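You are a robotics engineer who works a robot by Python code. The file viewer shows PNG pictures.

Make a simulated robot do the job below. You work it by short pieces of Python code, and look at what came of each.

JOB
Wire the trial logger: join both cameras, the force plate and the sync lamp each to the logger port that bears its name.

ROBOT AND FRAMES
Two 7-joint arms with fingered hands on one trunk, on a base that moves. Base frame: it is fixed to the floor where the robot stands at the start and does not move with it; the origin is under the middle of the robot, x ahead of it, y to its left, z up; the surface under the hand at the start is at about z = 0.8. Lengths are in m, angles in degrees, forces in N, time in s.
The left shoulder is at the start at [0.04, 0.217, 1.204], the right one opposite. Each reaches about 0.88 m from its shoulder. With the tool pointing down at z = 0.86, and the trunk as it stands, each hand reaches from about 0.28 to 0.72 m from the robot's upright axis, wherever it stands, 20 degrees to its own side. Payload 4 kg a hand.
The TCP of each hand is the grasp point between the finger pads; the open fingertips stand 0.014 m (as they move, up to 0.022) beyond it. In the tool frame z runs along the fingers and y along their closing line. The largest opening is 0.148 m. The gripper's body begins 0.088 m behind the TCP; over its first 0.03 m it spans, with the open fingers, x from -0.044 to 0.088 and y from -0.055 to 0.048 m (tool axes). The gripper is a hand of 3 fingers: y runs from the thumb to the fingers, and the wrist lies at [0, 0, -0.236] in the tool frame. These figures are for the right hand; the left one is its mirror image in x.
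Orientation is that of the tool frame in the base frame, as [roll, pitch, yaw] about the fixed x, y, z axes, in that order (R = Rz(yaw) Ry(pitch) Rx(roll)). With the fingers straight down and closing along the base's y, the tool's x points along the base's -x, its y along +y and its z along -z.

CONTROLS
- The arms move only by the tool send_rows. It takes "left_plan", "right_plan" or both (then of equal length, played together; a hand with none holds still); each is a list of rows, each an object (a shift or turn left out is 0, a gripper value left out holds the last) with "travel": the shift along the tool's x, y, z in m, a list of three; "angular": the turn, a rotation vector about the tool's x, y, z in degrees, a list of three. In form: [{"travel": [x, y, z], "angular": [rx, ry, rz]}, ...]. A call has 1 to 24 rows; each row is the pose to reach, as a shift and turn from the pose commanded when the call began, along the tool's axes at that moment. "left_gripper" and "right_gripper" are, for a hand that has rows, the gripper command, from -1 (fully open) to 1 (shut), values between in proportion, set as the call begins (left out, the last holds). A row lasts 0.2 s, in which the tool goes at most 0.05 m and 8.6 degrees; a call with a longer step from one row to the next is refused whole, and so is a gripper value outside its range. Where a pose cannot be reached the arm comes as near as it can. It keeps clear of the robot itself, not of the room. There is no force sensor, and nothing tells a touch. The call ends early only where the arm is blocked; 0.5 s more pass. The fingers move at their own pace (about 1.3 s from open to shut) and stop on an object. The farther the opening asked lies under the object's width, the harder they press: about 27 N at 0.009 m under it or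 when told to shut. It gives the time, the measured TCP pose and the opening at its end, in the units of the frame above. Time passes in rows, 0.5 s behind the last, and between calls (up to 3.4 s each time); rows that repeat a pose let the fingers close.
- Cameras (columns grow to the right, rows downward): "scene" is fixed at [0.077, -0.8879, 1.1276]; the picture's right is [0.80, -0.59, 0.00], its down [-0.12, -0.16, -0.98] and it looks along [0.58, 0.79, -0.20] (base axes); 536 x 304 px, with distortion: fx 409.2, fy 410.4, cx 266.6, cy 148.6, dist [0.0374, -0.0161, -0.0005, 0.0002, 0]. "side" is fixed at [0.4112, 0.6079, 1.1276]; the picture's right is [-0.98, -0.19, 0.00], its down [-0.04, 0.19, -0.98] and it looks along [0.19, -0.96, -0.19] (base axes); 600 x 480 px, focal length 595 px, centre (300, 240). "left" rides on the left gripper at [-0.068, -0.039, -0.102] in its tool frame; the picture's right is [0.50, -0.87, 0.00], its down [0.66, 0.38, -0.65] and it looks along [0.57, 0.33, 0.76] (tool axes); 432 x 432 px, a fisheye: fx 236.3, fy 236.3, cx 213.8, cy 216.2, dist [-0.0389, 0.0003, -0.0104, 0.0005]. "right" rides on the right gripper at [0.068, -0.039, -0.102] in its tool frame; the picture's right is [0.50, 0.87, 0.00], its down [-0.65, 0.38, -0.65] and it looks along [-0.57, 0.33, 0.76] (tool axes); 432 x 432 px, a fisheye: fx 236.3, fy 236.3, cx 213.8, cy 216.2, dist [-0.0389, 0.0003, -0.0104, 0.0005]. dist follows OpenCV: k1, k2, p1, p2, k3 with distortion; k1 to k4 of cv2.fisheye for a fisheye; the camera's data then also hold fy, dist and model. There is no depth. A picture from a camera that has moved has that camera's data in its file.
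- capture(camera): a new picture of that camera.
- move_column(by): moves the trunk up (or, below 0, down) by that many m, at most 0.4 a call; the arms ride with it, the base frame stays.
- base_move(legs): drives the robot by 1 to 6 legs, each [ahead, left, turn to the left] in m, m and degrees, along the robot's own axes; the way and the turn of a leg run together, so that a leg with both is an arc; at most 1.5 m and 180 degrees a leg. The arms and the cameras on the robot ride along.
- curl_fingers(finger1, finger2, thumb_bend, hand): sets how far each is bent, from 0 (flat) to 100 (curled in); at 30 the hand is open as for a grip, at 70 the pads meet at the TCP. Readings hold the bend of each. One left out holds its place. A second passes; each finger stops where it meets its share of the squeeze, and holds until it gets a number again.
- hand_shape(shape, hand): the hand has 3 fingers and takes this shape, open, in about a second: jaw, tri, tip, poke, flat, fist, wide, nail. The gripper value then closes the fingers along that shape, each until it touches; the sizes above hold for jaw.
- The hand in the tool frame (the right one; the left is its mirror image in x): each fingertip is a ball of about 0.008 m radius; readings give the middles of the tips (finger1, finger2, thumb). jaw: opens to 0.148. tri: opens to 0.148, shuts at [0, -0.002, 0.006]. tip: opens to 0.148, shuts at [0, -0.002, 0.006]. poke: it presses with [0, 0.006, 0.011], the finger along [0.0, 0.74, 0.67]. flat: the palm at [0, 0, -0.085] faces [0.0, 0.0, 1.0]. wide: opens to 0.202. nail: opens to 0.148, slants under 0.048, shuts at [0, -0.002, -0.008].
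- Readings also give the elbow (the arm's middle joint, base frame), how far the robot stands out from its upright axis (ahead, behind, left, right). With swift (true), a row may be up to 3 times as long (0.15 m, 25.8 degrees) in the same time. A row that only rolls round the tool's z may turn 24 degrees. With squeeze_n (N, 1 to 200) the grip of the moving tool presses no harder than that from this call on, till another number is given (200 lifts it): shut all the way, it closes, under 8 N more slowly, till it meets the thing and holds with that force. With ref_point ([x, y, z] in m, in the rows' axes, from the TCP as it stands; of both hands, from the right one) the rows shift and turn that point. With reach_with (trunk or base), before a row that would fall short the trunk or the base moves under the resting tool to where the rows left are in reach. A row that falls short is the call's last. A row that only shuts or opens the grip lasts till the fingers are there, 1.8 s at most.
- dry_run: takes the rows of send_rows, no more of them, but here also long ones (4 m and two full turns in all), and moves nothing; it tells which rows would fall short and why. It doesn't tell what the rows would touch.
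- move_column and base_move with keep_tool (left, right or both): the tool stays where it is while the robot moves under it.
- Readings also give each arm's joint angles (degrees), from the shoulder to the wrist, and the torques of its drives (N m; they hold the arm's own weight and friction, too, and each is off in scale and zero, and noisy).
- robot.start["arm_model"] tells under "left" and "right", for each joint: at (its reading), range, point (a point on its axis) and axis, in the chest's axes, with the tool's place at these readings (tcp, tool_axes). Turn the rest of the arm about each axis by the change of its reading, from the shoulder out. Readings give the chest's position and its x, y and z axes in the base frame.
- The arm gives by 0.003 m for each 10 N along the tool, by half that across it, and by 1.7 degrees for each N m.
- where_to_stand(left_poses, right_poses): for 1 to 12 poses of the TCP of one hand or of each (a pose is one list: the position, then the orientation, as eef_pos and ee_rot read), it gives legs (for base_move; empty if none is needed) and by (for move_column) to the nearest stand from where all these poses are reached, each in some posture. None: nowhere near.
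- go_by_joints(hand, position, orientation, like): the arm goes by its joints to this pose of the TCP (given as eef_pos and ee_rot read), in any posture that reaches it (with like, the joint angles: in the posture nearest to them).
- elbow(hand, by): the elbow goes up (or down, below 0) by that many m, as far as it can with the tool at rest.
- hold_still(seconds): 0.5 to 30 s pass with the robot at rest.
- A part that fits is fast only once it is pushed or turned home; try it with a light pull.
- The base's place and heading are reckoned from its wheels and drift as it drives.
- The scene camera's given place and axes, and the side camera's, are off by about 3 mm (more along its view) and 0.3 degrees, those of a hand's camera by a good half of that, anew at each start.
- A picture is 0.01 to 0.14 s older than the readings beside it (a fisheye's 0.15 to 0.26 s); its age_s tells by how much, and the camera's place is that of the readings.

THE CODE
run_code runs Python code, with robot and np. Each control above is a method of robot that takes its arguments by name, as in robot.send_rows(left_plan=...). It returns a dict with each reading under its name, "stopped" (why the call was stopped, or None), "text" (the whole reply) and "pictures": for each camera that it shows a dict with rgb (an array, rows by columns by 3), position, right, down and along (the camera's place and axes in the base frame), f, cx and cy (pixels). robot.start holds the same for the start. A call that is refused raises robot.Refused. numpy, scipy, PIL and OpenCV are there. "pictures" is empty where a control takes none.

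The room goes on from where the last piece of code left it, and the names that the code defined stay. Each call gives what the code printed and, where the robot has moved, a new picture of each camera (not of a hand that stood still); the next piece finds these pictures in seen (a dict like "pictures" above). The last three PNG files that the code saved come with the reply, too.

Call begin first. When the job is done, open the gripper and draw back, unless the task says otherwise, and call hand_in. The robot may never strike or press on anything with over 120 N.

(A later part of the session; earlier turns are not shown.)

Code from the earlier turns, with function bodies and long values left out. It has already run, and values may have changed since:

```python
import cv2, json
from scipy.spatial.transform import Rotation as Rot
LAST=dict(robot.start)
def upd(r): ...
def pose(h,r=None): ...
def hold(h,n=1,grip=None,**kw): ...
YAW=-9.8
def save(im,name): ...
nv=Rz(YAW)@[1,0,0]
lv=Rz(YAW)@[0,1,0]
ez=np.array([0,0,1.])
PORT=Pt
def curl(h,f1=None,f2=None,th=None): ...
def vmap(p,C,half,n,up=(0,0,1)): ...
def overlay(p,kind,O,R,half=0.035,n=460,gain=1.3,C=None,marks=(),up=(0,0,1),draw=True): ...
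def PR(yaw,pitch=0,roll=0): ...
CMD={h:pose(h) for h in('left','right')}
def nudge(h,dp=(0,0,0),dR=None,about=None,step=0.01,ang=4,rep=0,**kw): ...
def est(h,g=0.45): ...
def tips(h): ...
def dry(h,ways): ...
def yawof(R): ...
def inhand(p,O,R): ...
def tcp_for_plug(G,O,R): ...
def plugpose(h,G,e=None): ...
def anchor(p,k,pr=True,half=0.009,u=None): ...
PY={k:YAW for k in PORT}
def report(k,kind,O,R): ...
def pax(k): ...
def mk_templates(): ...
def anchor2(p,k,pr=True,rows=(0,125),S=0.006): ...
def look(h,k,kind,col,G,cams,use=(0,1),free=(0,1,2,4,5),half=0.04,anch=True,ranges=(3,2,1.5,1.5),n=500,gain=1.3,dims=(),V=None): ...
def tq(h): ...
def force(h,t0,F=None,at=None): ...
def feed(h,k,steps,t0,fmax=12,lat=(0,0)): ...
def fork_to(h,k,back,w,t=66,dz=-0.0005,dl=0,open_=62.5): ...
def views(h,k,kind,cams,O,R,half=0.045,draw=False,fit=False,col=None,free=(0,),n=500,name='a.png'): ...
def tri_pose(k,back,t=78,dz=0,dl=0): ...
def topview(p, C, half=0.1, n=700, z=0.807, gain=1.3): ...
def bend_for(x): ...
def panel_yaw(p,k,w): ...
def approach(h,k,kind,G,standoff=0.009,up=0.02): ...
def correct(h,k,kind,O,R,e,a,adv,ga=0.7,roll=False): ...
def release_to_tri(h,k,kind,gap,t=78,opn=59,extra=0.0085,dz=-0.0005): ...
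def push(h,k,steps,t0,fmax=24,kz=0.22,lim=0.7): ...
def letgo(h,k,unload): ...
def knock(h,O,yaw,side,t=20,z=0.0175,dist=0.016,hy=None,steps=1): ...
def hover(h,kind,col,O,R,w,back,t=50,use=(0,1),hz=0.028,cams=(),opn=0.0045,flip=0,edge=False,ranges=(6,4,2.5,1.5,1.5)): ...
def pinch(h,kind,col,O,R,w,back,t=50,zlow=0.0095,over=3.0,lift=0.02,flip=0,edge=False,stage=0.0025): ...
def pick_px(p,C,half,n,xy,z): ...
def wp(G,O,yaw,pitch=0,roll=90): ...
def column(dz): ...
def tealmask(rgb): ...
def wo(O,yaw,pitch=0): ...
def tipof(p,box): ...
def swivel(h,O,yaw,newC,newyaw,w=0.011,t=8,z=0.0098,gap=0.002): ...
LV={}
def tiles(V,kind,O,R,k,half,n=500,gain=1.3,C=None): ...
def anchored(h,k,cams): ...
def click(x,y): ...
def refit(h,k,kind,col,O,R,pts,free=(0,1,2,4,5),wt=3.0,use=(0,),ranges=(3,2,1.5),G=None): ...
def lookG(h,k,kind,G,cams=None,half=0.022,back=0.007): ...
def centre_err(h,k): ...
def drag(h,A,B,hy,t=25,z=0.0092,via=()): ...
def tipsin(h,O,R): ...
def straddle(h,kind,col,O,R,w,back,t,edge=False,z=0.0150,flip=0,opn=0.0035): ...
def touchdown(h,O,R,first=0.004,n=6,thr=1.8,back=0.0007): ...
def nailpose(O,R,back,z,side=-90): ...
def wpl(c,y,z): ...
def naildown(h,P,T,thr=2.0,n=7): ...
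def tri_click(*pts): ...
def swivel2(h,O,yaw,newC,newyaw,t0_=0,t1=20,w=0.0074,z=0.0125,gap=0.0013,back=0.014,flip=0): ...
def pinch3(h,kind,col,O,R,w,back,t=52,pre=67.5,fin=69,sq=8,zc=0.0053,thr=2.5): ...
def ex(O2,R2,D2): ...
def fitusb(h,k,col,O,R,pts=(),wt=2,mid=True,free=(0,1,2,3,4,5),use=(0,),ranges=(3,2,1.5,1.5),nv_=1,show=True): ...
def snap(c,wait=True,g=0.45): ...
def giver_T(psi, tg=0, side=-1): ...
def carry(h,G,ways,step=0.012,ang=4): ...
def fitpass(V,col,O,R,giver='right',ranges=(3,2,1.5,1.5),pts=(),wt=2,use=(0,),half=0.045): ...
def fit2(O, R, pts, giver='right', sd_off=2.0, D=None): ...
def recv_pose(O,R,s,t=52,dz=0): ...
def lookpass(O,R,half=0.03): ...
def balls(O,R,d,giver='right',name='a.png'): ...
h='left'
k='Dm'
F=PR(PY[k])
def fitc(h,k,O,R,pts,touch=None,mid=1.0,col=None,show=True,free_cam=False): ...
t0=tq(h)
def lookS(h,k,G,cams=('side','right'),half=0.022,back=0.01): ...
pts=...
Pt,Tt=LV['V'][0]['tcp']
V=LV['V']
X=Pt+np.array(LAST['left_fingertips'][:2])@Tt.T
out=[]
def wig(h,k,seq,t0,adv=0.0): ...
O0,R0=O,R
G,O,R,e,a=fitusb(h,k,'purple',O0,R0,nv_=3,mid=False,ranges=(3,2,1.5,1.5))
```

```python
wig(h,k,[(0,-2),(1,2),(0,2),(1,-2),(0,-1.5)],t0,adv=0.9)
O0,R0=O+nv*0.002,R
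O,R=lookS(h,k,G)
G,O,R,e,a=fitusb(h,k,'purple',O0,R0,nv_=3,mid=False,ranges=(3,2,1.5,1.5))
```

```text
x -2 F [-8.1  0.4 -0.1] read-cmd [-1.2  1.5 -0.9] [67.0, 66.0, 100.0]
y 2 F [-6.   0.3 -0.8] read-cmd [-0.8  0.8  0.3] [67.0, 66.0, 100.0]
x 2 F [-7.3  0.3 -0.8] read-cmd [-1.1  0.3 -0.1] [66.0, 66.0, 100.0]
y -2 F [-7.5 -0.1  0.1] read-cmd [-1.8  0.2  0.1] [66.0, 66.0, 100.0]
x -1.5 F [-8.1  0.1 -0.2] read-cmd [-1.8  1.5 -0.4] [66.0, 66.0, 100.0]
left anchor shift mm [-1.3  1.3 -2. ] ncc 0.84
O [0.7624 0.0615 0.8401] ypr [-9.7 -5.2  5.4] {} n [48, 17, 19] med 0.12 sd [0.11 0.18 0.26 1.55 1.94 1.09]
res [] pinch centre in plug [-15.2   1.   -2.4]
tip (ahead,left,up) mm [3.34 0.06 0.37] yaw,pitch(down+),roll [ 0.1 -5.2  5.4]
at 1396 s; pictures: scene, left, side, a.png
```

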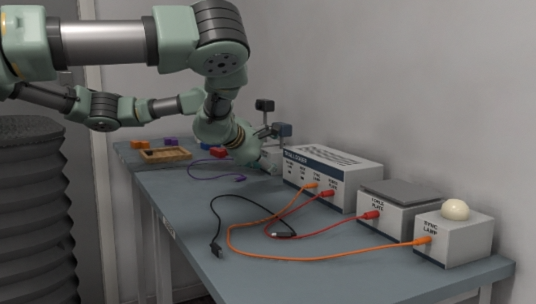

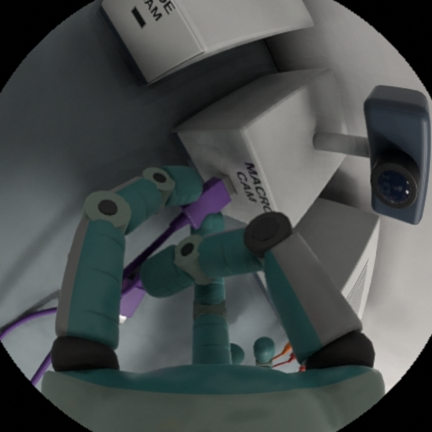

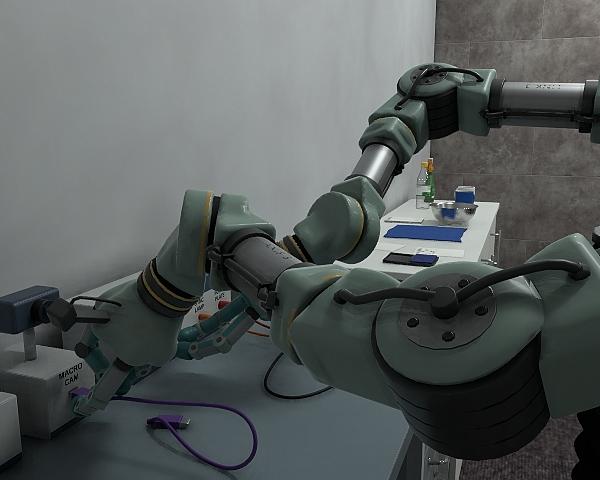

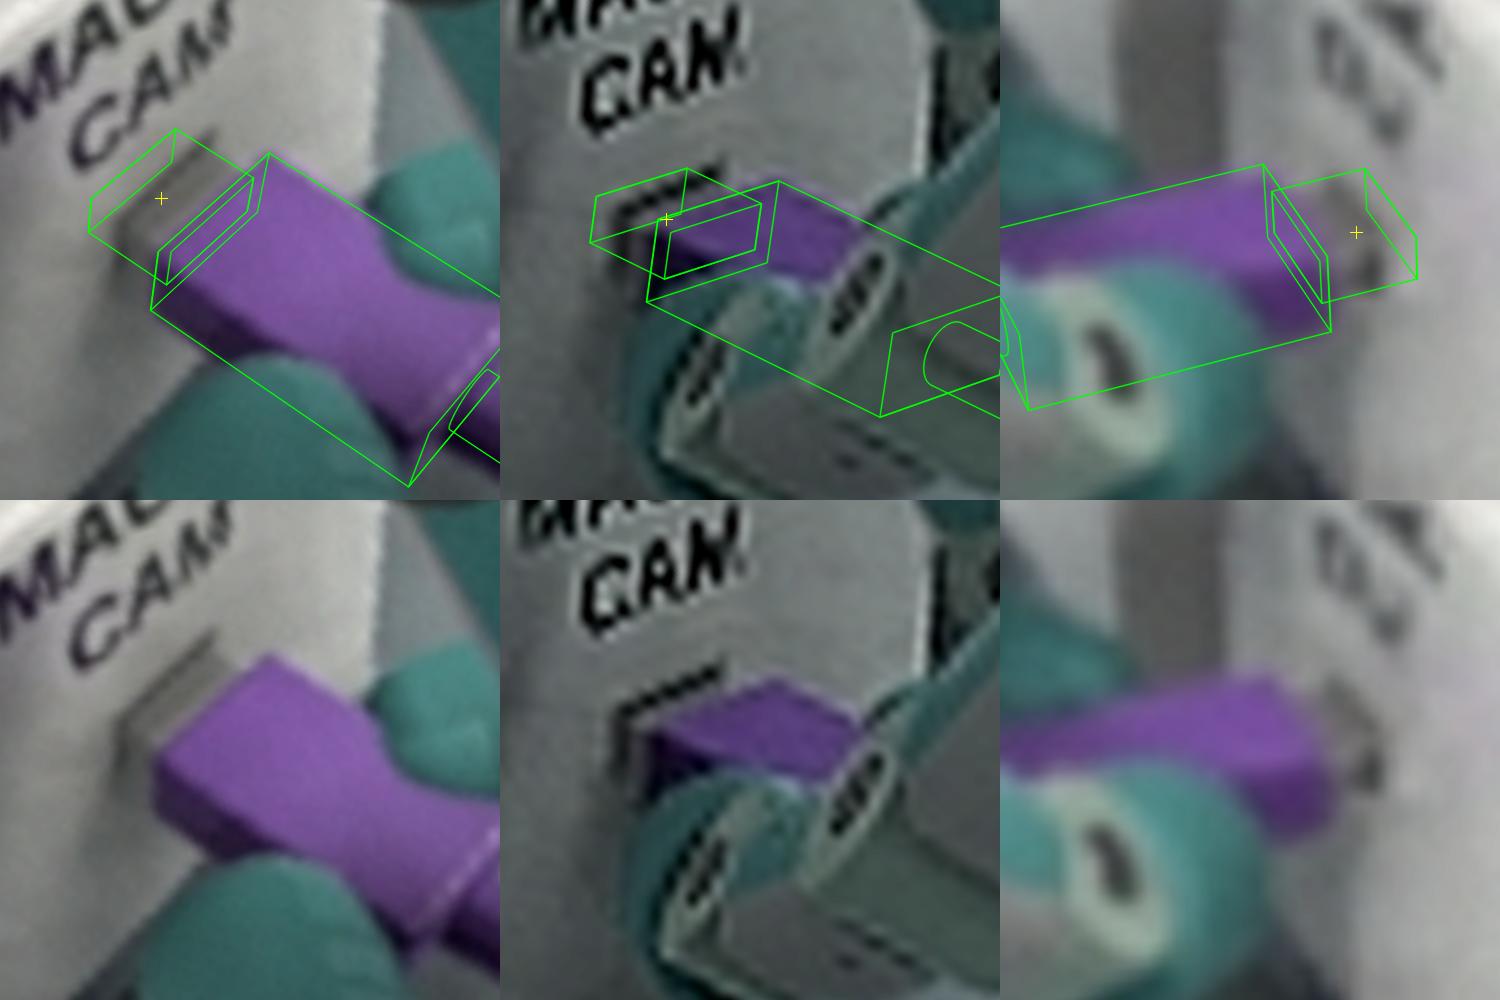

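```python
nudge(h,ez*0.0012,free=False,pr=False); print(np.round(force(h,t0,F),1))
hold(h,1,squeeze_n=20); curl(h,68.5,68.5); print(np.round(force(h,t0,F),1))
feed(h,k,[0.6,0.6,0.6],t0,fmax=12,lat=(0,0.4))
O0,R0=O+nv*0.001,R
O,R=lookS(h,k,G)
G,O,R,e,a=fitusb(h,k,'purple',O0,R0,nv_=3,mid=False,ranges=(3,2,1.5,1.5))
```

```text
[-5.6  0.  -1.8]
bend [67.0, 66.0, 100.0] tips [[-0.0117, 0.005, 0.0066], [0.0135, 0.0043, 0.0084], [-0.0007, 0.0289, -0.0388]] w 0.0379
[-4.4 -0.6 -0.8]
fed 0.6 F [-4.8 -0.8 -1.5] read-cmd [ 0.5  0.4 -1.5] [67.0, 66.0, 100.0]
fed 1.2 F [-0.7 -0.6 -0.8] read-cmd [ 0.4  0.7 -0.4] [66.0, 66.0, 100.0]
fed 1.8 F [-1.9 -0.4 -0.8] read-cmd [-0.2  0.9 -0.7] [66.0, 66.0, 100.0]
left anchor shift mm [ 1.   1.4 -0.7] ncc 0.80
O [0.7622 0.0621 0.841 ] ypr [-17.    1.6   4.3] {} n [43, 11, 8] med 0.21 sd [0.24 0.24 0.28 2.63 1.74 1.53]
res [] pinch centre in plug [-9.8  1.4 -0.5]
tip (ahead,left,up) mm [ 3.02 -0.49  0.27] yaw,pitch(down+),roll [-7.2  1.6  4.3]
at 1401 s; pictures: scene, left, side, a.png
```

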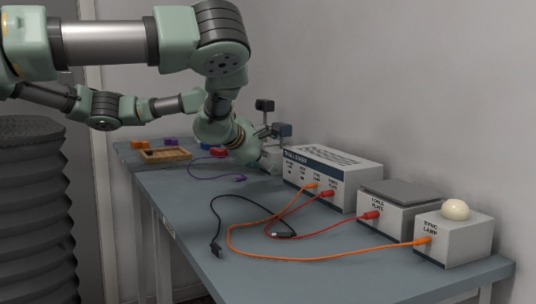

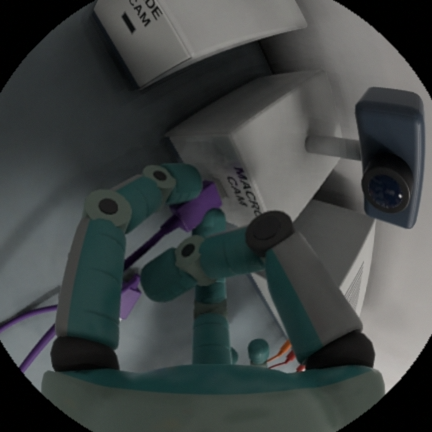

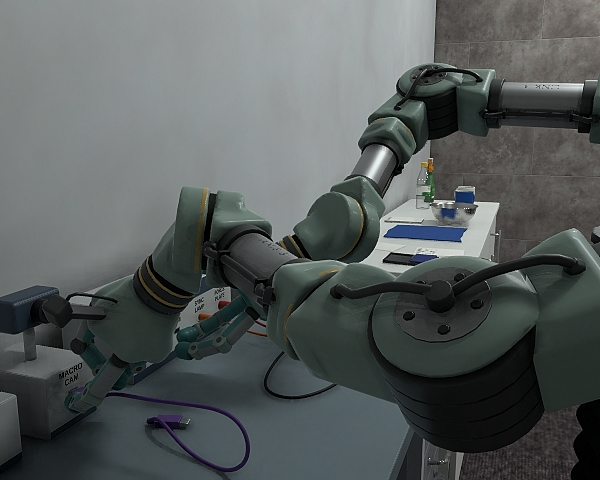

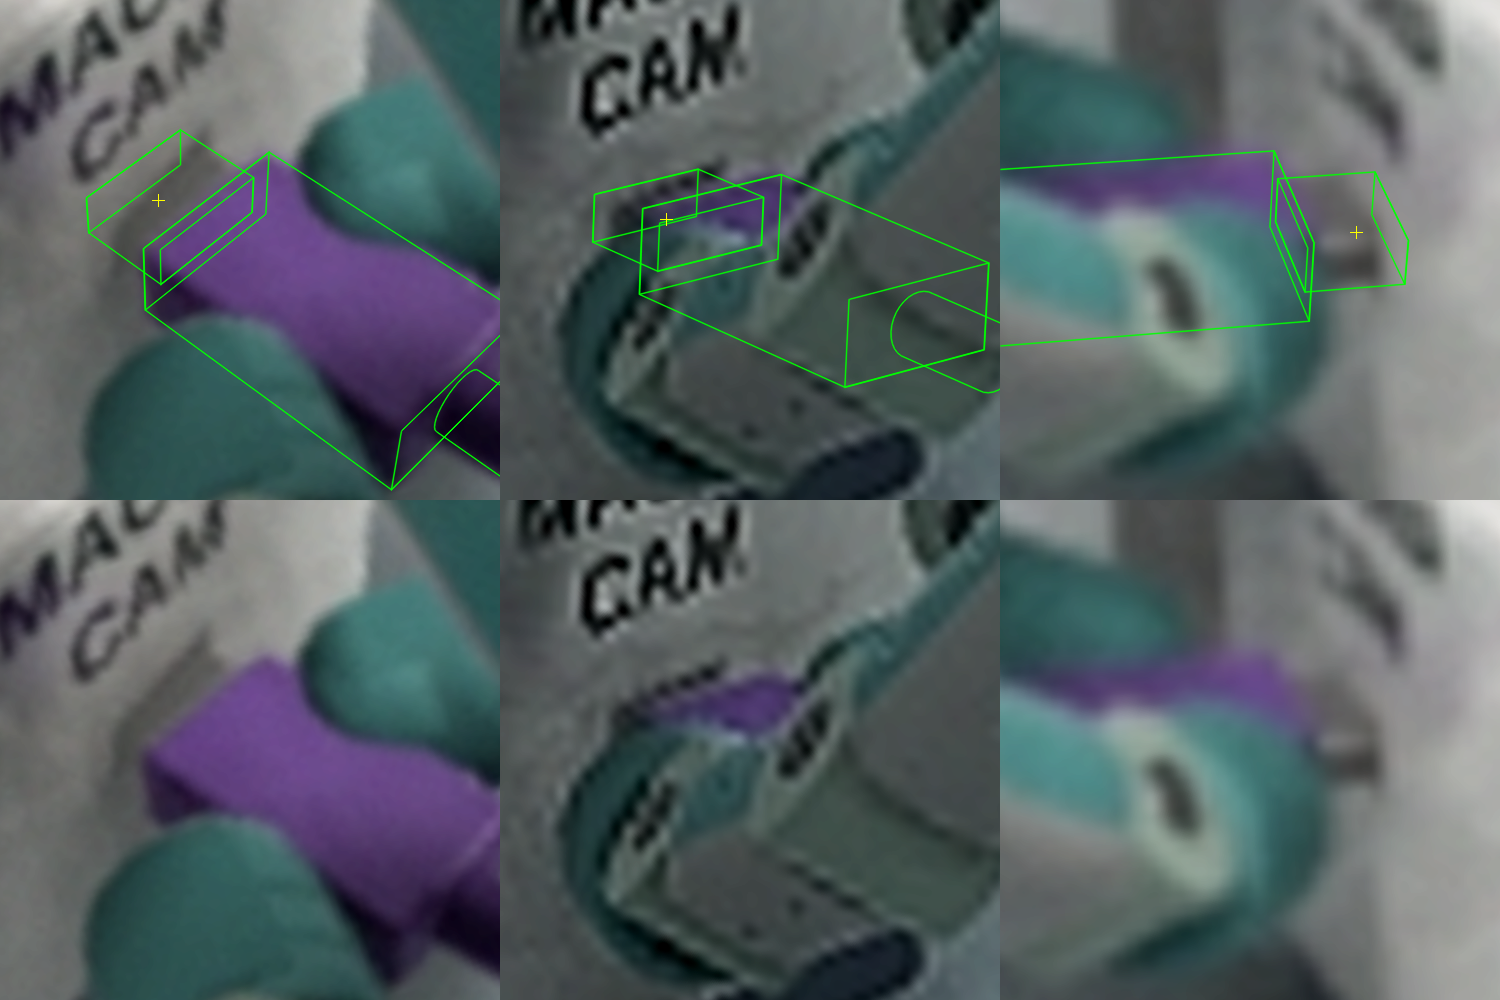

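```python
nudge(h,-lv*0.0012-ez*0.001,free=False,pr=False); print(np.round(force(h,t0,F),1))
curl(h,64.5,64.5); curl(h,62,62)
O0,R0=O,PR(YAW-2,-3)
lookS(h,k,G)
G,O,R,e,a=fitusb(h,k,'purple',O0,R0,nv_=3,mid=False,ranges=(3,2,1.5,1.5))
```

```text
[-2.5  0.9  0.1]
bend [64.0, 64.0, 100.0] tips [[-0.0169, 0.0096, 0.0064], [0.0168, 0.0116, 0.0067], [0.0, 0.0287, -0.0379]] w 0.036
bend [62.0, 62.0, 100.0] tips [[-0.0187, 0.0122, 0.0057], [0.0195, 0.0112, 0.0058], [0.0, 0.0287, -0.0379]] w 0.036
left anchor shift mm [ 0.9  1.3 -0.7] ncc 0.81
O [0.7621 0.0618 0.8409] ypr [-10.8  -1.8   2.3] {} n [89, 16, 15] med 0.14 sd [0.14 0.21 0.26 1.6  1.54 1.01]
res [] pinch centre in plug [-12.1  -0.8  -2.4]
tip (ahead,left,up) mm [3.06 0.17 0.65] yaw,pitch(down+),roll [-1.  -1.8  2.3]
at 1405 s; pictures: scene, side, a.png
```

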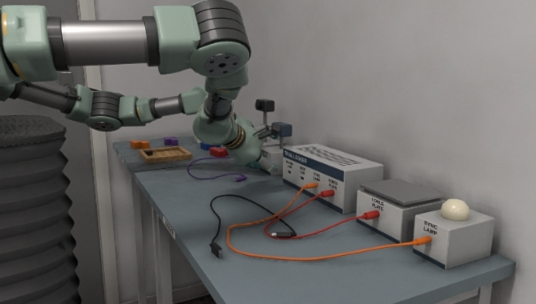

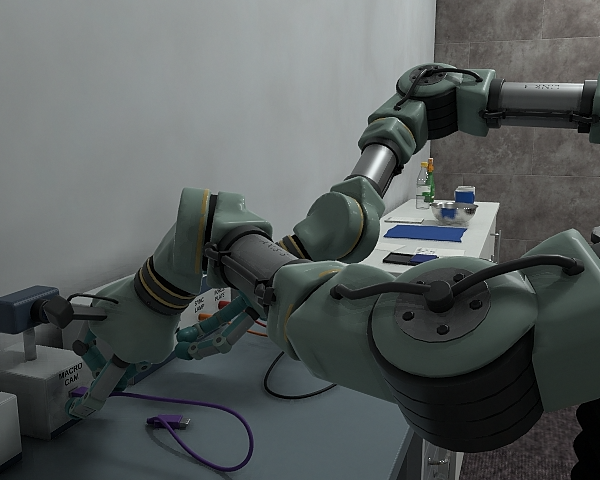

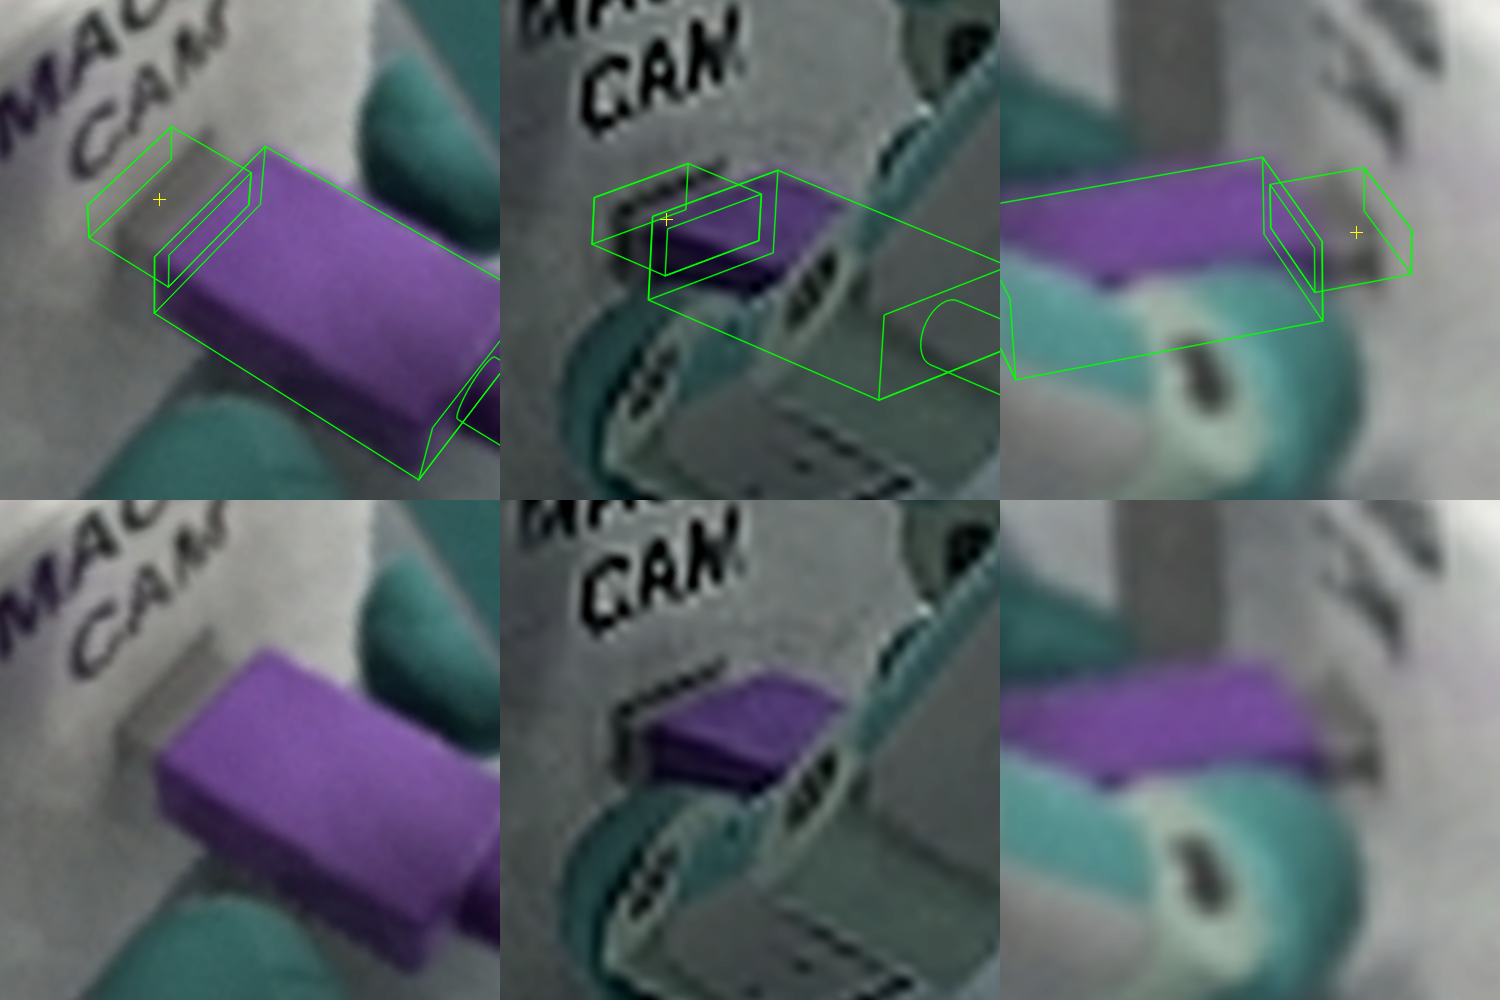

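```python
nudge('right',[-0.003,-0.018,0.005],step=0.01); RSH=None
hold(h,1,squeeze_n=200)
release_to_tri(h,k,'usb',0.006,t=76,extra=0.0078,dz=0.0)
ec=centre_err(h,k)
V=anchored(h,k,[h,'side','right']); tiles(V,'usb',O,R,k,0.04,C=PORT[k]-0.025*nv,gain=1.6); print(LAST['left_fingertips'])
```

```text
right cmd [ 0.6869 -0.073   0.8801] read-cmd [ 0.4 -0.2  1.1] [-0.  -0.2 -0.3]
left cmd [0.7526 0.0627 0.851 ] read-cmd [ 2.1 -0.7 -0.2] [ 0.2 -0.1  0.2]
bend [59.0, 59.0, 100.0] tips [[-0.0239, 0.014, 0.0061], [0.025, 0.0145, 0.0057], [0.0, 0.0287, -0.0379]] w 0.0373
left cmd [0.7488 0.0633 0.8628] read-cmd [ 0.5 -0.3 -1.3] [ 0.2 -0.1  0.3]
left cmd [0.7271 0.0672 0.8829] read-cmd [0.3 1.1 0.9] [ 0.1 -0.1  0.2]
bend [60.0, 60.0, 59.0] tips [[-0.0224, 0.0128, 0.0069], [0.0234, 0.0133, 0.0067], [0.0006, -0.0196, -0.0009]] w 0.0251
left cmd [0.7214 0.0686 0.8421] read-cmd [-0.2  0.8  1.1] [-0.   0.   0.1]
[46.5, 19.8, -61.9, 84.6, -3.2, -54.1, -95.5]
left anchor shift mm [ 0.3  0.5 -0.1] ncc 0.90
tripod centre [-41.2   0.8   0.4]
left anchor shift mm [0.4 0.5 0.1] ncc 0.89
right label not matched 0.6025466
[[-0.0188, 0.011, 0.0056], [0.0192, 0.0118, 0.0061], [0.0002, -0.022, 0.0054]]
at 1416 s; pictures: scene, right, left, side, a.png
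```

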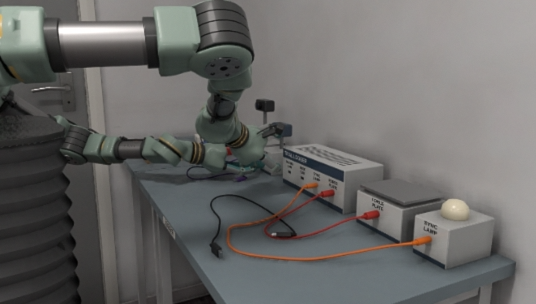

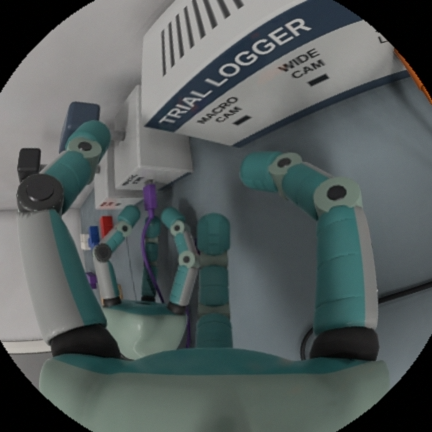

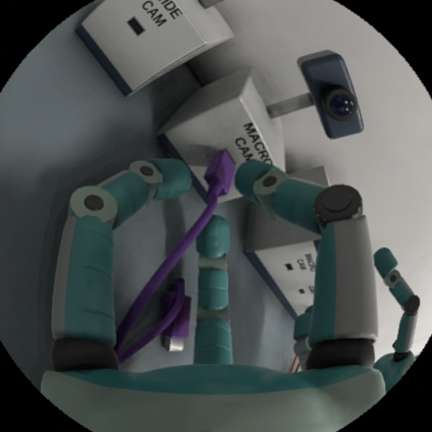

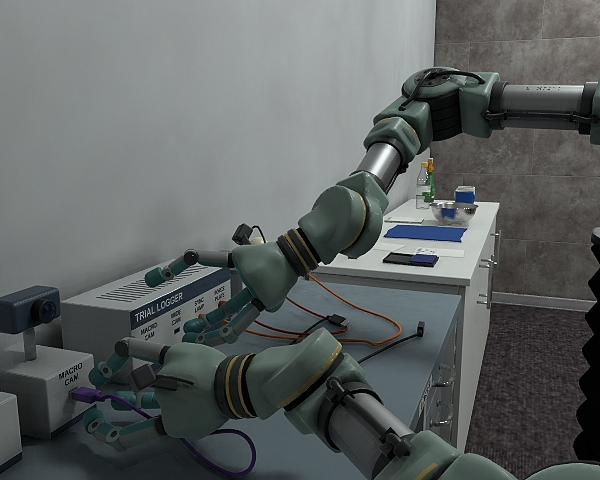

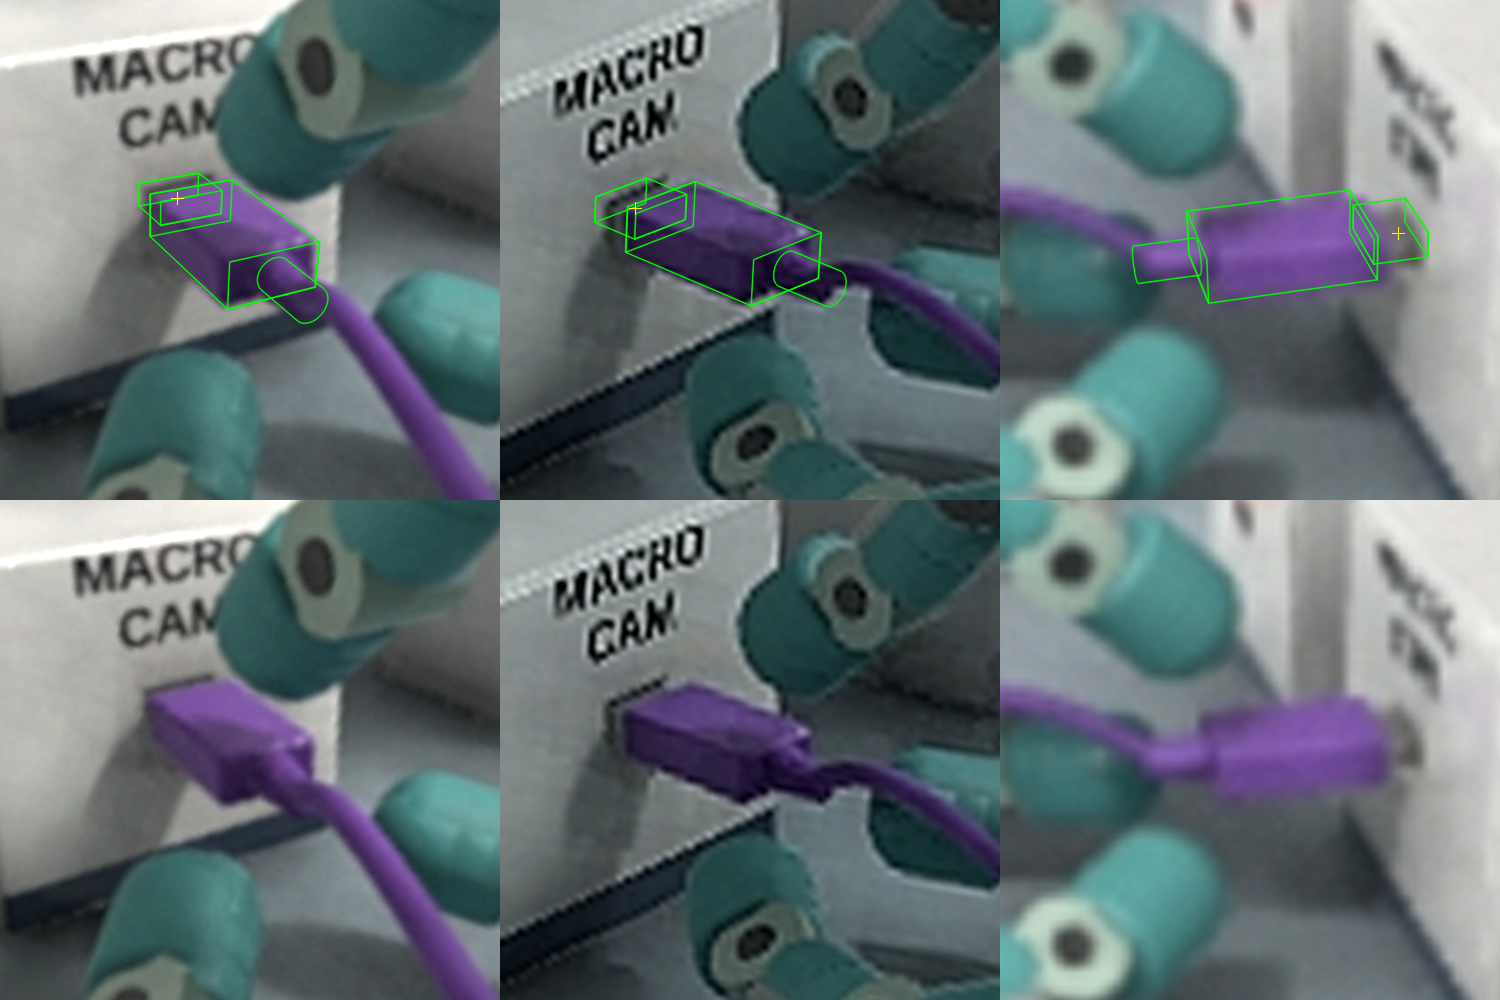

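```python
print(LAST['left_elbow'])
r=upd(robot.elbow(hand='left',by=0.07)); print(r['left_elbow'],r['left_joint angles'])
hold(h,2)
ec=centre_err(h,k)
nudge(h,F@np.array([-0.040-ec[0],-ec[1],-ec[2]]),free=False,step=0.003)
t0=tq(h); hold(h,3,grip=1.0); print('F',np.round(force(h,t0,F),1),LAST['left_fingertips'],LAST['left_bend'])
V=anchored(h,k,[h,'side','right']); tiles(V,'usb',O,R,k,0.04,C=PORT[k]-0.025*nv,gain=1.6)
```

```text
[0.3065, 0.3144, 0.9022]
[0.3464, 0.3337, 0.9674] [61.4, 23.7, -87.6, 84.6, -0.5, -60.7, -69.9]
left anchor shift mm [0.5 0.6 0.1] ncc 0.89
tripod centre [-41.    1.    0.6]
left cmd [0.7223 0.0675 0.8416] read-cmd [ 1.1 -0.8 -0.6] [-0.1  0.1  0.1]
F [ 0.5 -1.7 -0.3] [[-0.0062, 0.0052, 0.0063], [0.0077, 0.0031, 0.0054], [0.0003, -0.0093, 0.0059]] [70.0, 70.0, 69.0]
left anchor shift mm [0.1 0.1 0.2] ncc 0.97
right label not matched 0.59843034
at 1426 s; pictures: scene, left, side, a.png
```

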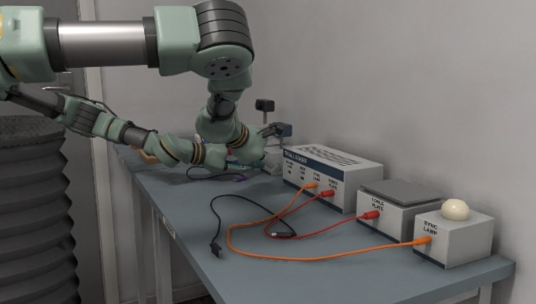

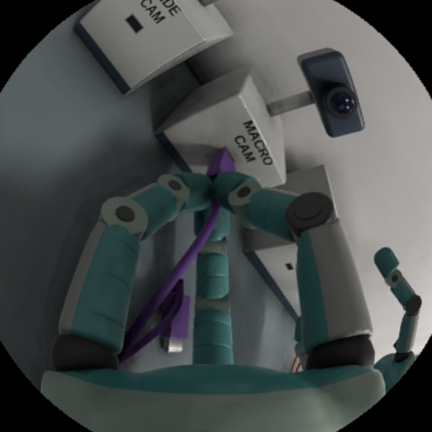

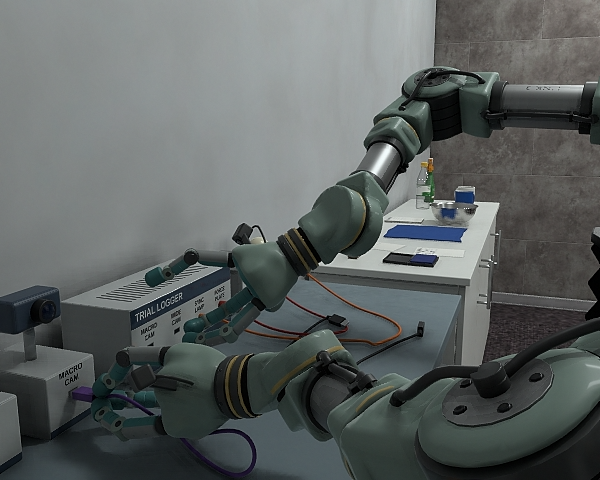

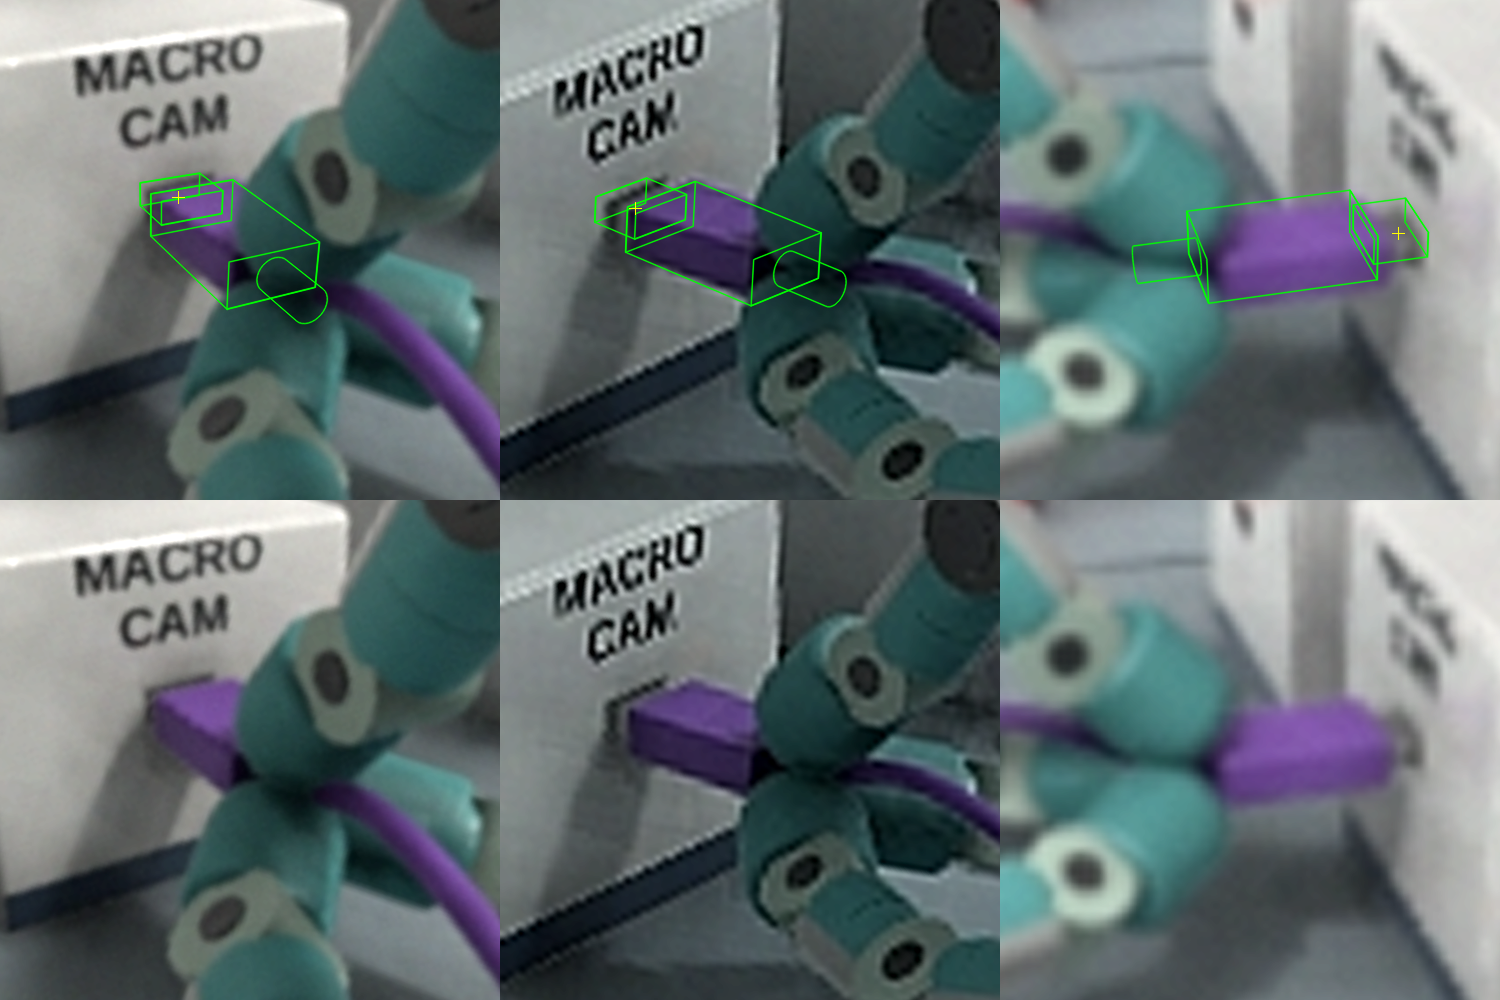

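```python
push(h,k,[1.3]*6,t0,fmax=15)
V=anchored(h,k,[h,'side','right']); tiles(V,'usb',O,R,k,0.03,C=PORT[k]-0.015*nv,gain=1.6)
```

```text
fed 1.3 lat [-0.4 -0.1] F [-2.5 -1.1  0. ] read-cmd [-0.  -0.6 -0.4] [70.0, 70.0, 69.0]
fed 2.6 lat [-0.2 -0. ] F [-5.2 -1.2 -0.2] read-cmd [-1.3 -0.5 -0.1] [70.0, 70.0, 69.0]
fed 3.9 lat [-0.3 -0.2] F [-6.7 -0.7 -0.1] read-cmd [-2.  -1.2 -0.4] [70.0, 70.0, 69.0]
fed 5.2 lat [-0.1 -0.2] F [-9.1 -0.6  0.2] read-cmd [-2.3  0.  -1. ] [70.0, 70.0, 69.0]
fed 6.5 lat [-0.1 -0.1] F [-10.8  -0.5   0.4] read-cmd [-3.4  0.1 -1. ] [70.0, 70.0, 69.0]
fed 7.8 lat [-0.1 -0.1] F [-9.8 -0.8  0.2] read-cmd [-4.6  0.2 -0.7] [70.0, 70.0, 69.0]
left anchor shift mm [-1.1 -1.1 -1. ] ncc 0.94
right label not matched 0.5984899
at 1429 s; pictures: scene, side, a.png
```

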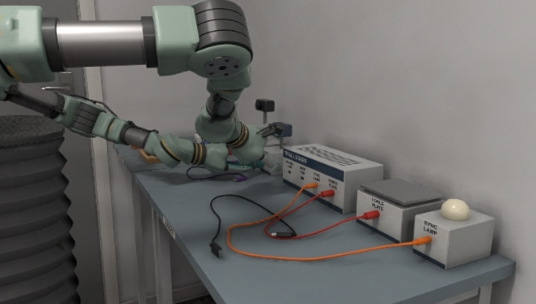

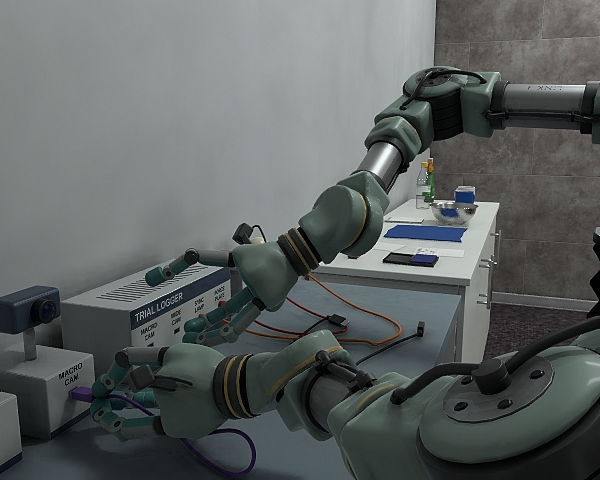

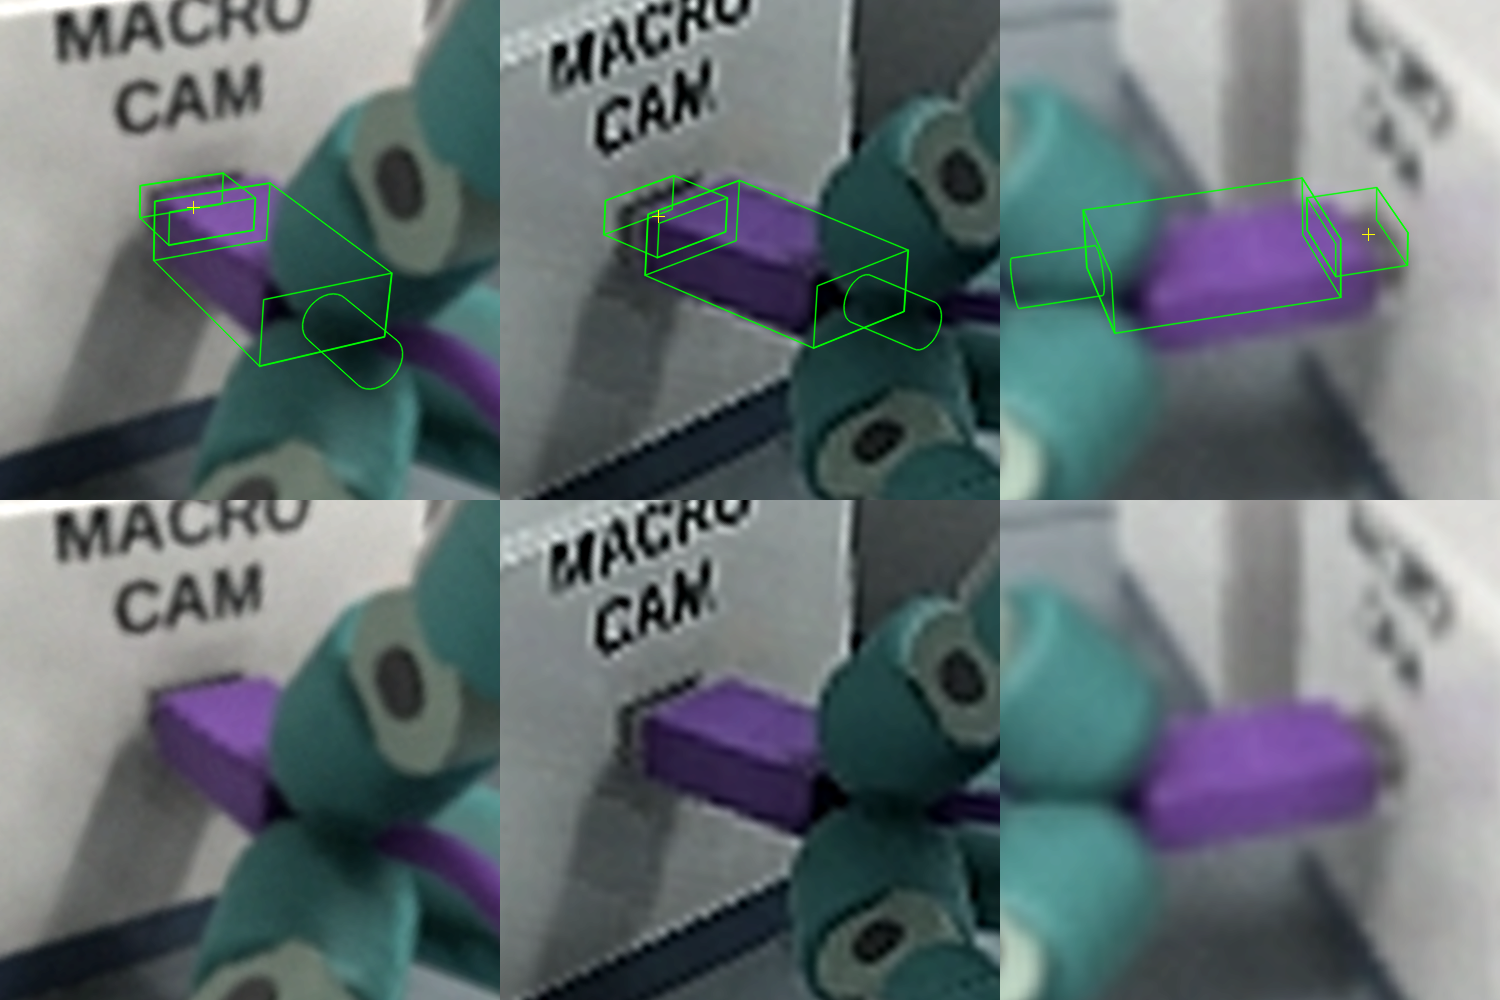

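```python
nudge(h,lv*0.001+ez*0.0005,free=False,pr=False); print(np.round(force(h,t0,F),1))
feed(h,k,[1.3]*6,t0,fmax=21)
V=anchored(h,k,[h,'side','right']); tiles(V,'usb',PORT[k],F,k,0.03,C=PORT[k]-0.015*nv,gain=1.6)
```

```text
[-10.8  -1.4  -0.1]
fed 1.3 F [-8.9 -0.6  0.3] read-cmd [-2.8 -0.4 -1.6] [70.0, 70.0, 69.0]
fed 2.6 F [-11.1  -0.3   0. ] read-cmd [-4.3 -0.7 -1.2] [70.0, 70.0, 69.0]
fed 3.9 F [-13.2   0.2  -0.4] read-cmd [-5.5 -0.8 -1.1] [70.0, 70.0, 69.0]
fed 5.2 F [-16.6   0.2   0.1] read-cmd [-6.7 -0.6 -1.1] [70.0, 70.0, 69.0]
fed 6.5 F [-18.8   0.7   0.5] read-cmd [-7.9 -0.6 -1.4] [70.0, 70.0, 69.0]
fed 7.8 F [-19.6  -0.3   0.9] read-cmd [-9.2 -0.6 -1.6] [70.0, 70.0, 69.0]
left anchor shift mm [-2.  -1.9 -1.6] ncc 0.91
right label not matched 0.4948234
at 1433 s; pictures: scene, left, side, a.png
```

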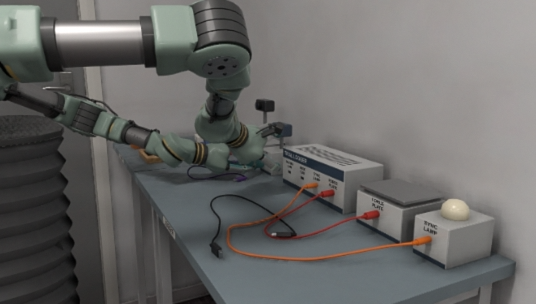

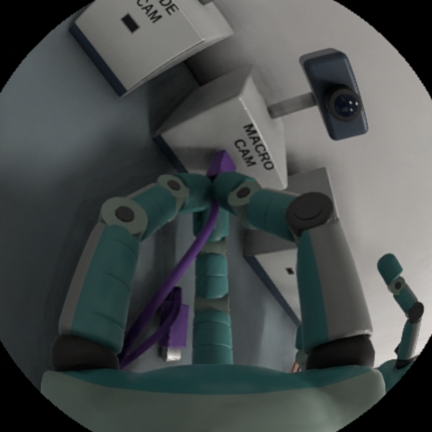

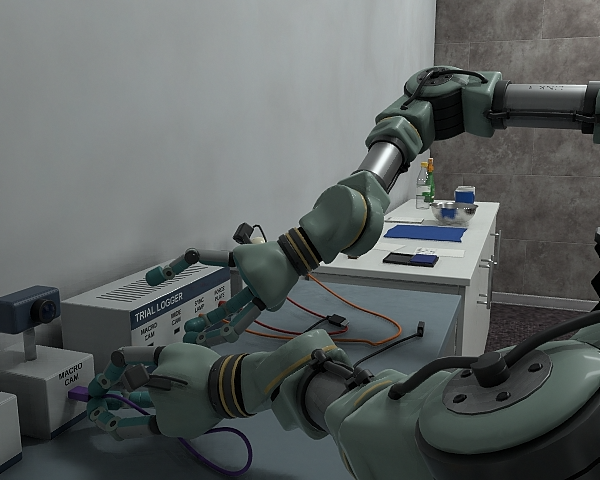

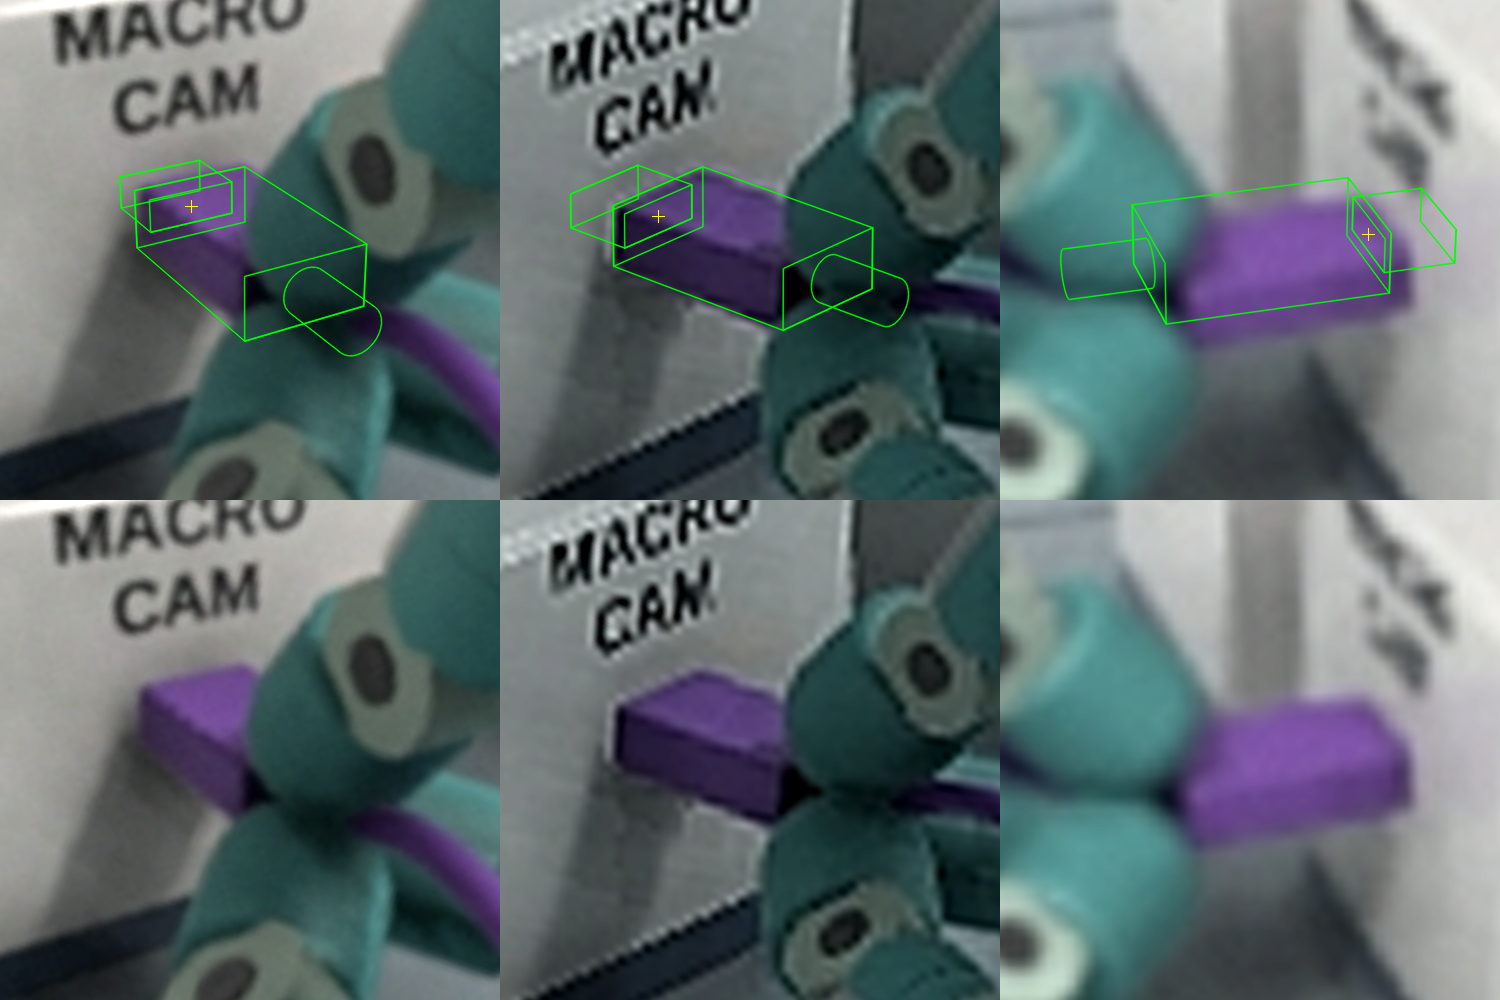

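```python
letgo(h,k,-nv*0.0092-ez*0.0012)
Vv,Ox=views(h,k,'usb',[h,'side'],PORT[k],F,half=0.04,draw=True,fit=True,col='purple')
```

```text
left cmd [0.7286 0.0661 0.8401] read-cmd [-0.3 -0.2 -0.1] [-0.  -0.1 -0. ]
F [ 2.6 -0.7 -0.1]
left cmd [0.7207 0.0674 0.8601] read-cmd [-0.1 -0.3 -0.4] [-0.2  0.  -0. ]
left cmd [0.7009 0.071  0.8997] read-cmd [-0.3  0.8 -2.2] [0.2 0.1 0. ]
bend [60.0, 60.0, 56.0] tips [[-0.0231, 0.0132, 0.0061], [0.023, 0.0132, 0.0056], [0.0013, -0.0343, 0.0054]] w 0.0373
bend [60.0, 60.0, 100.0] tips [[-0.0231, 0.0132, 0.0061], [0.023, 0.0132, 0.0056], [-0.0001, 0.0275, -0.0369]] w 0.0349
left anchor shift mm [0.4 0.3 0.2] ncc 0.94
O [0.7673 0.0606 0.8405] ypr [-9.8  0.   0. ] {} n [61, 46] med 0.24 sd [0.24]
gap mm 0.6
at 1441 s; pictures: scene, left, side, a.png
```

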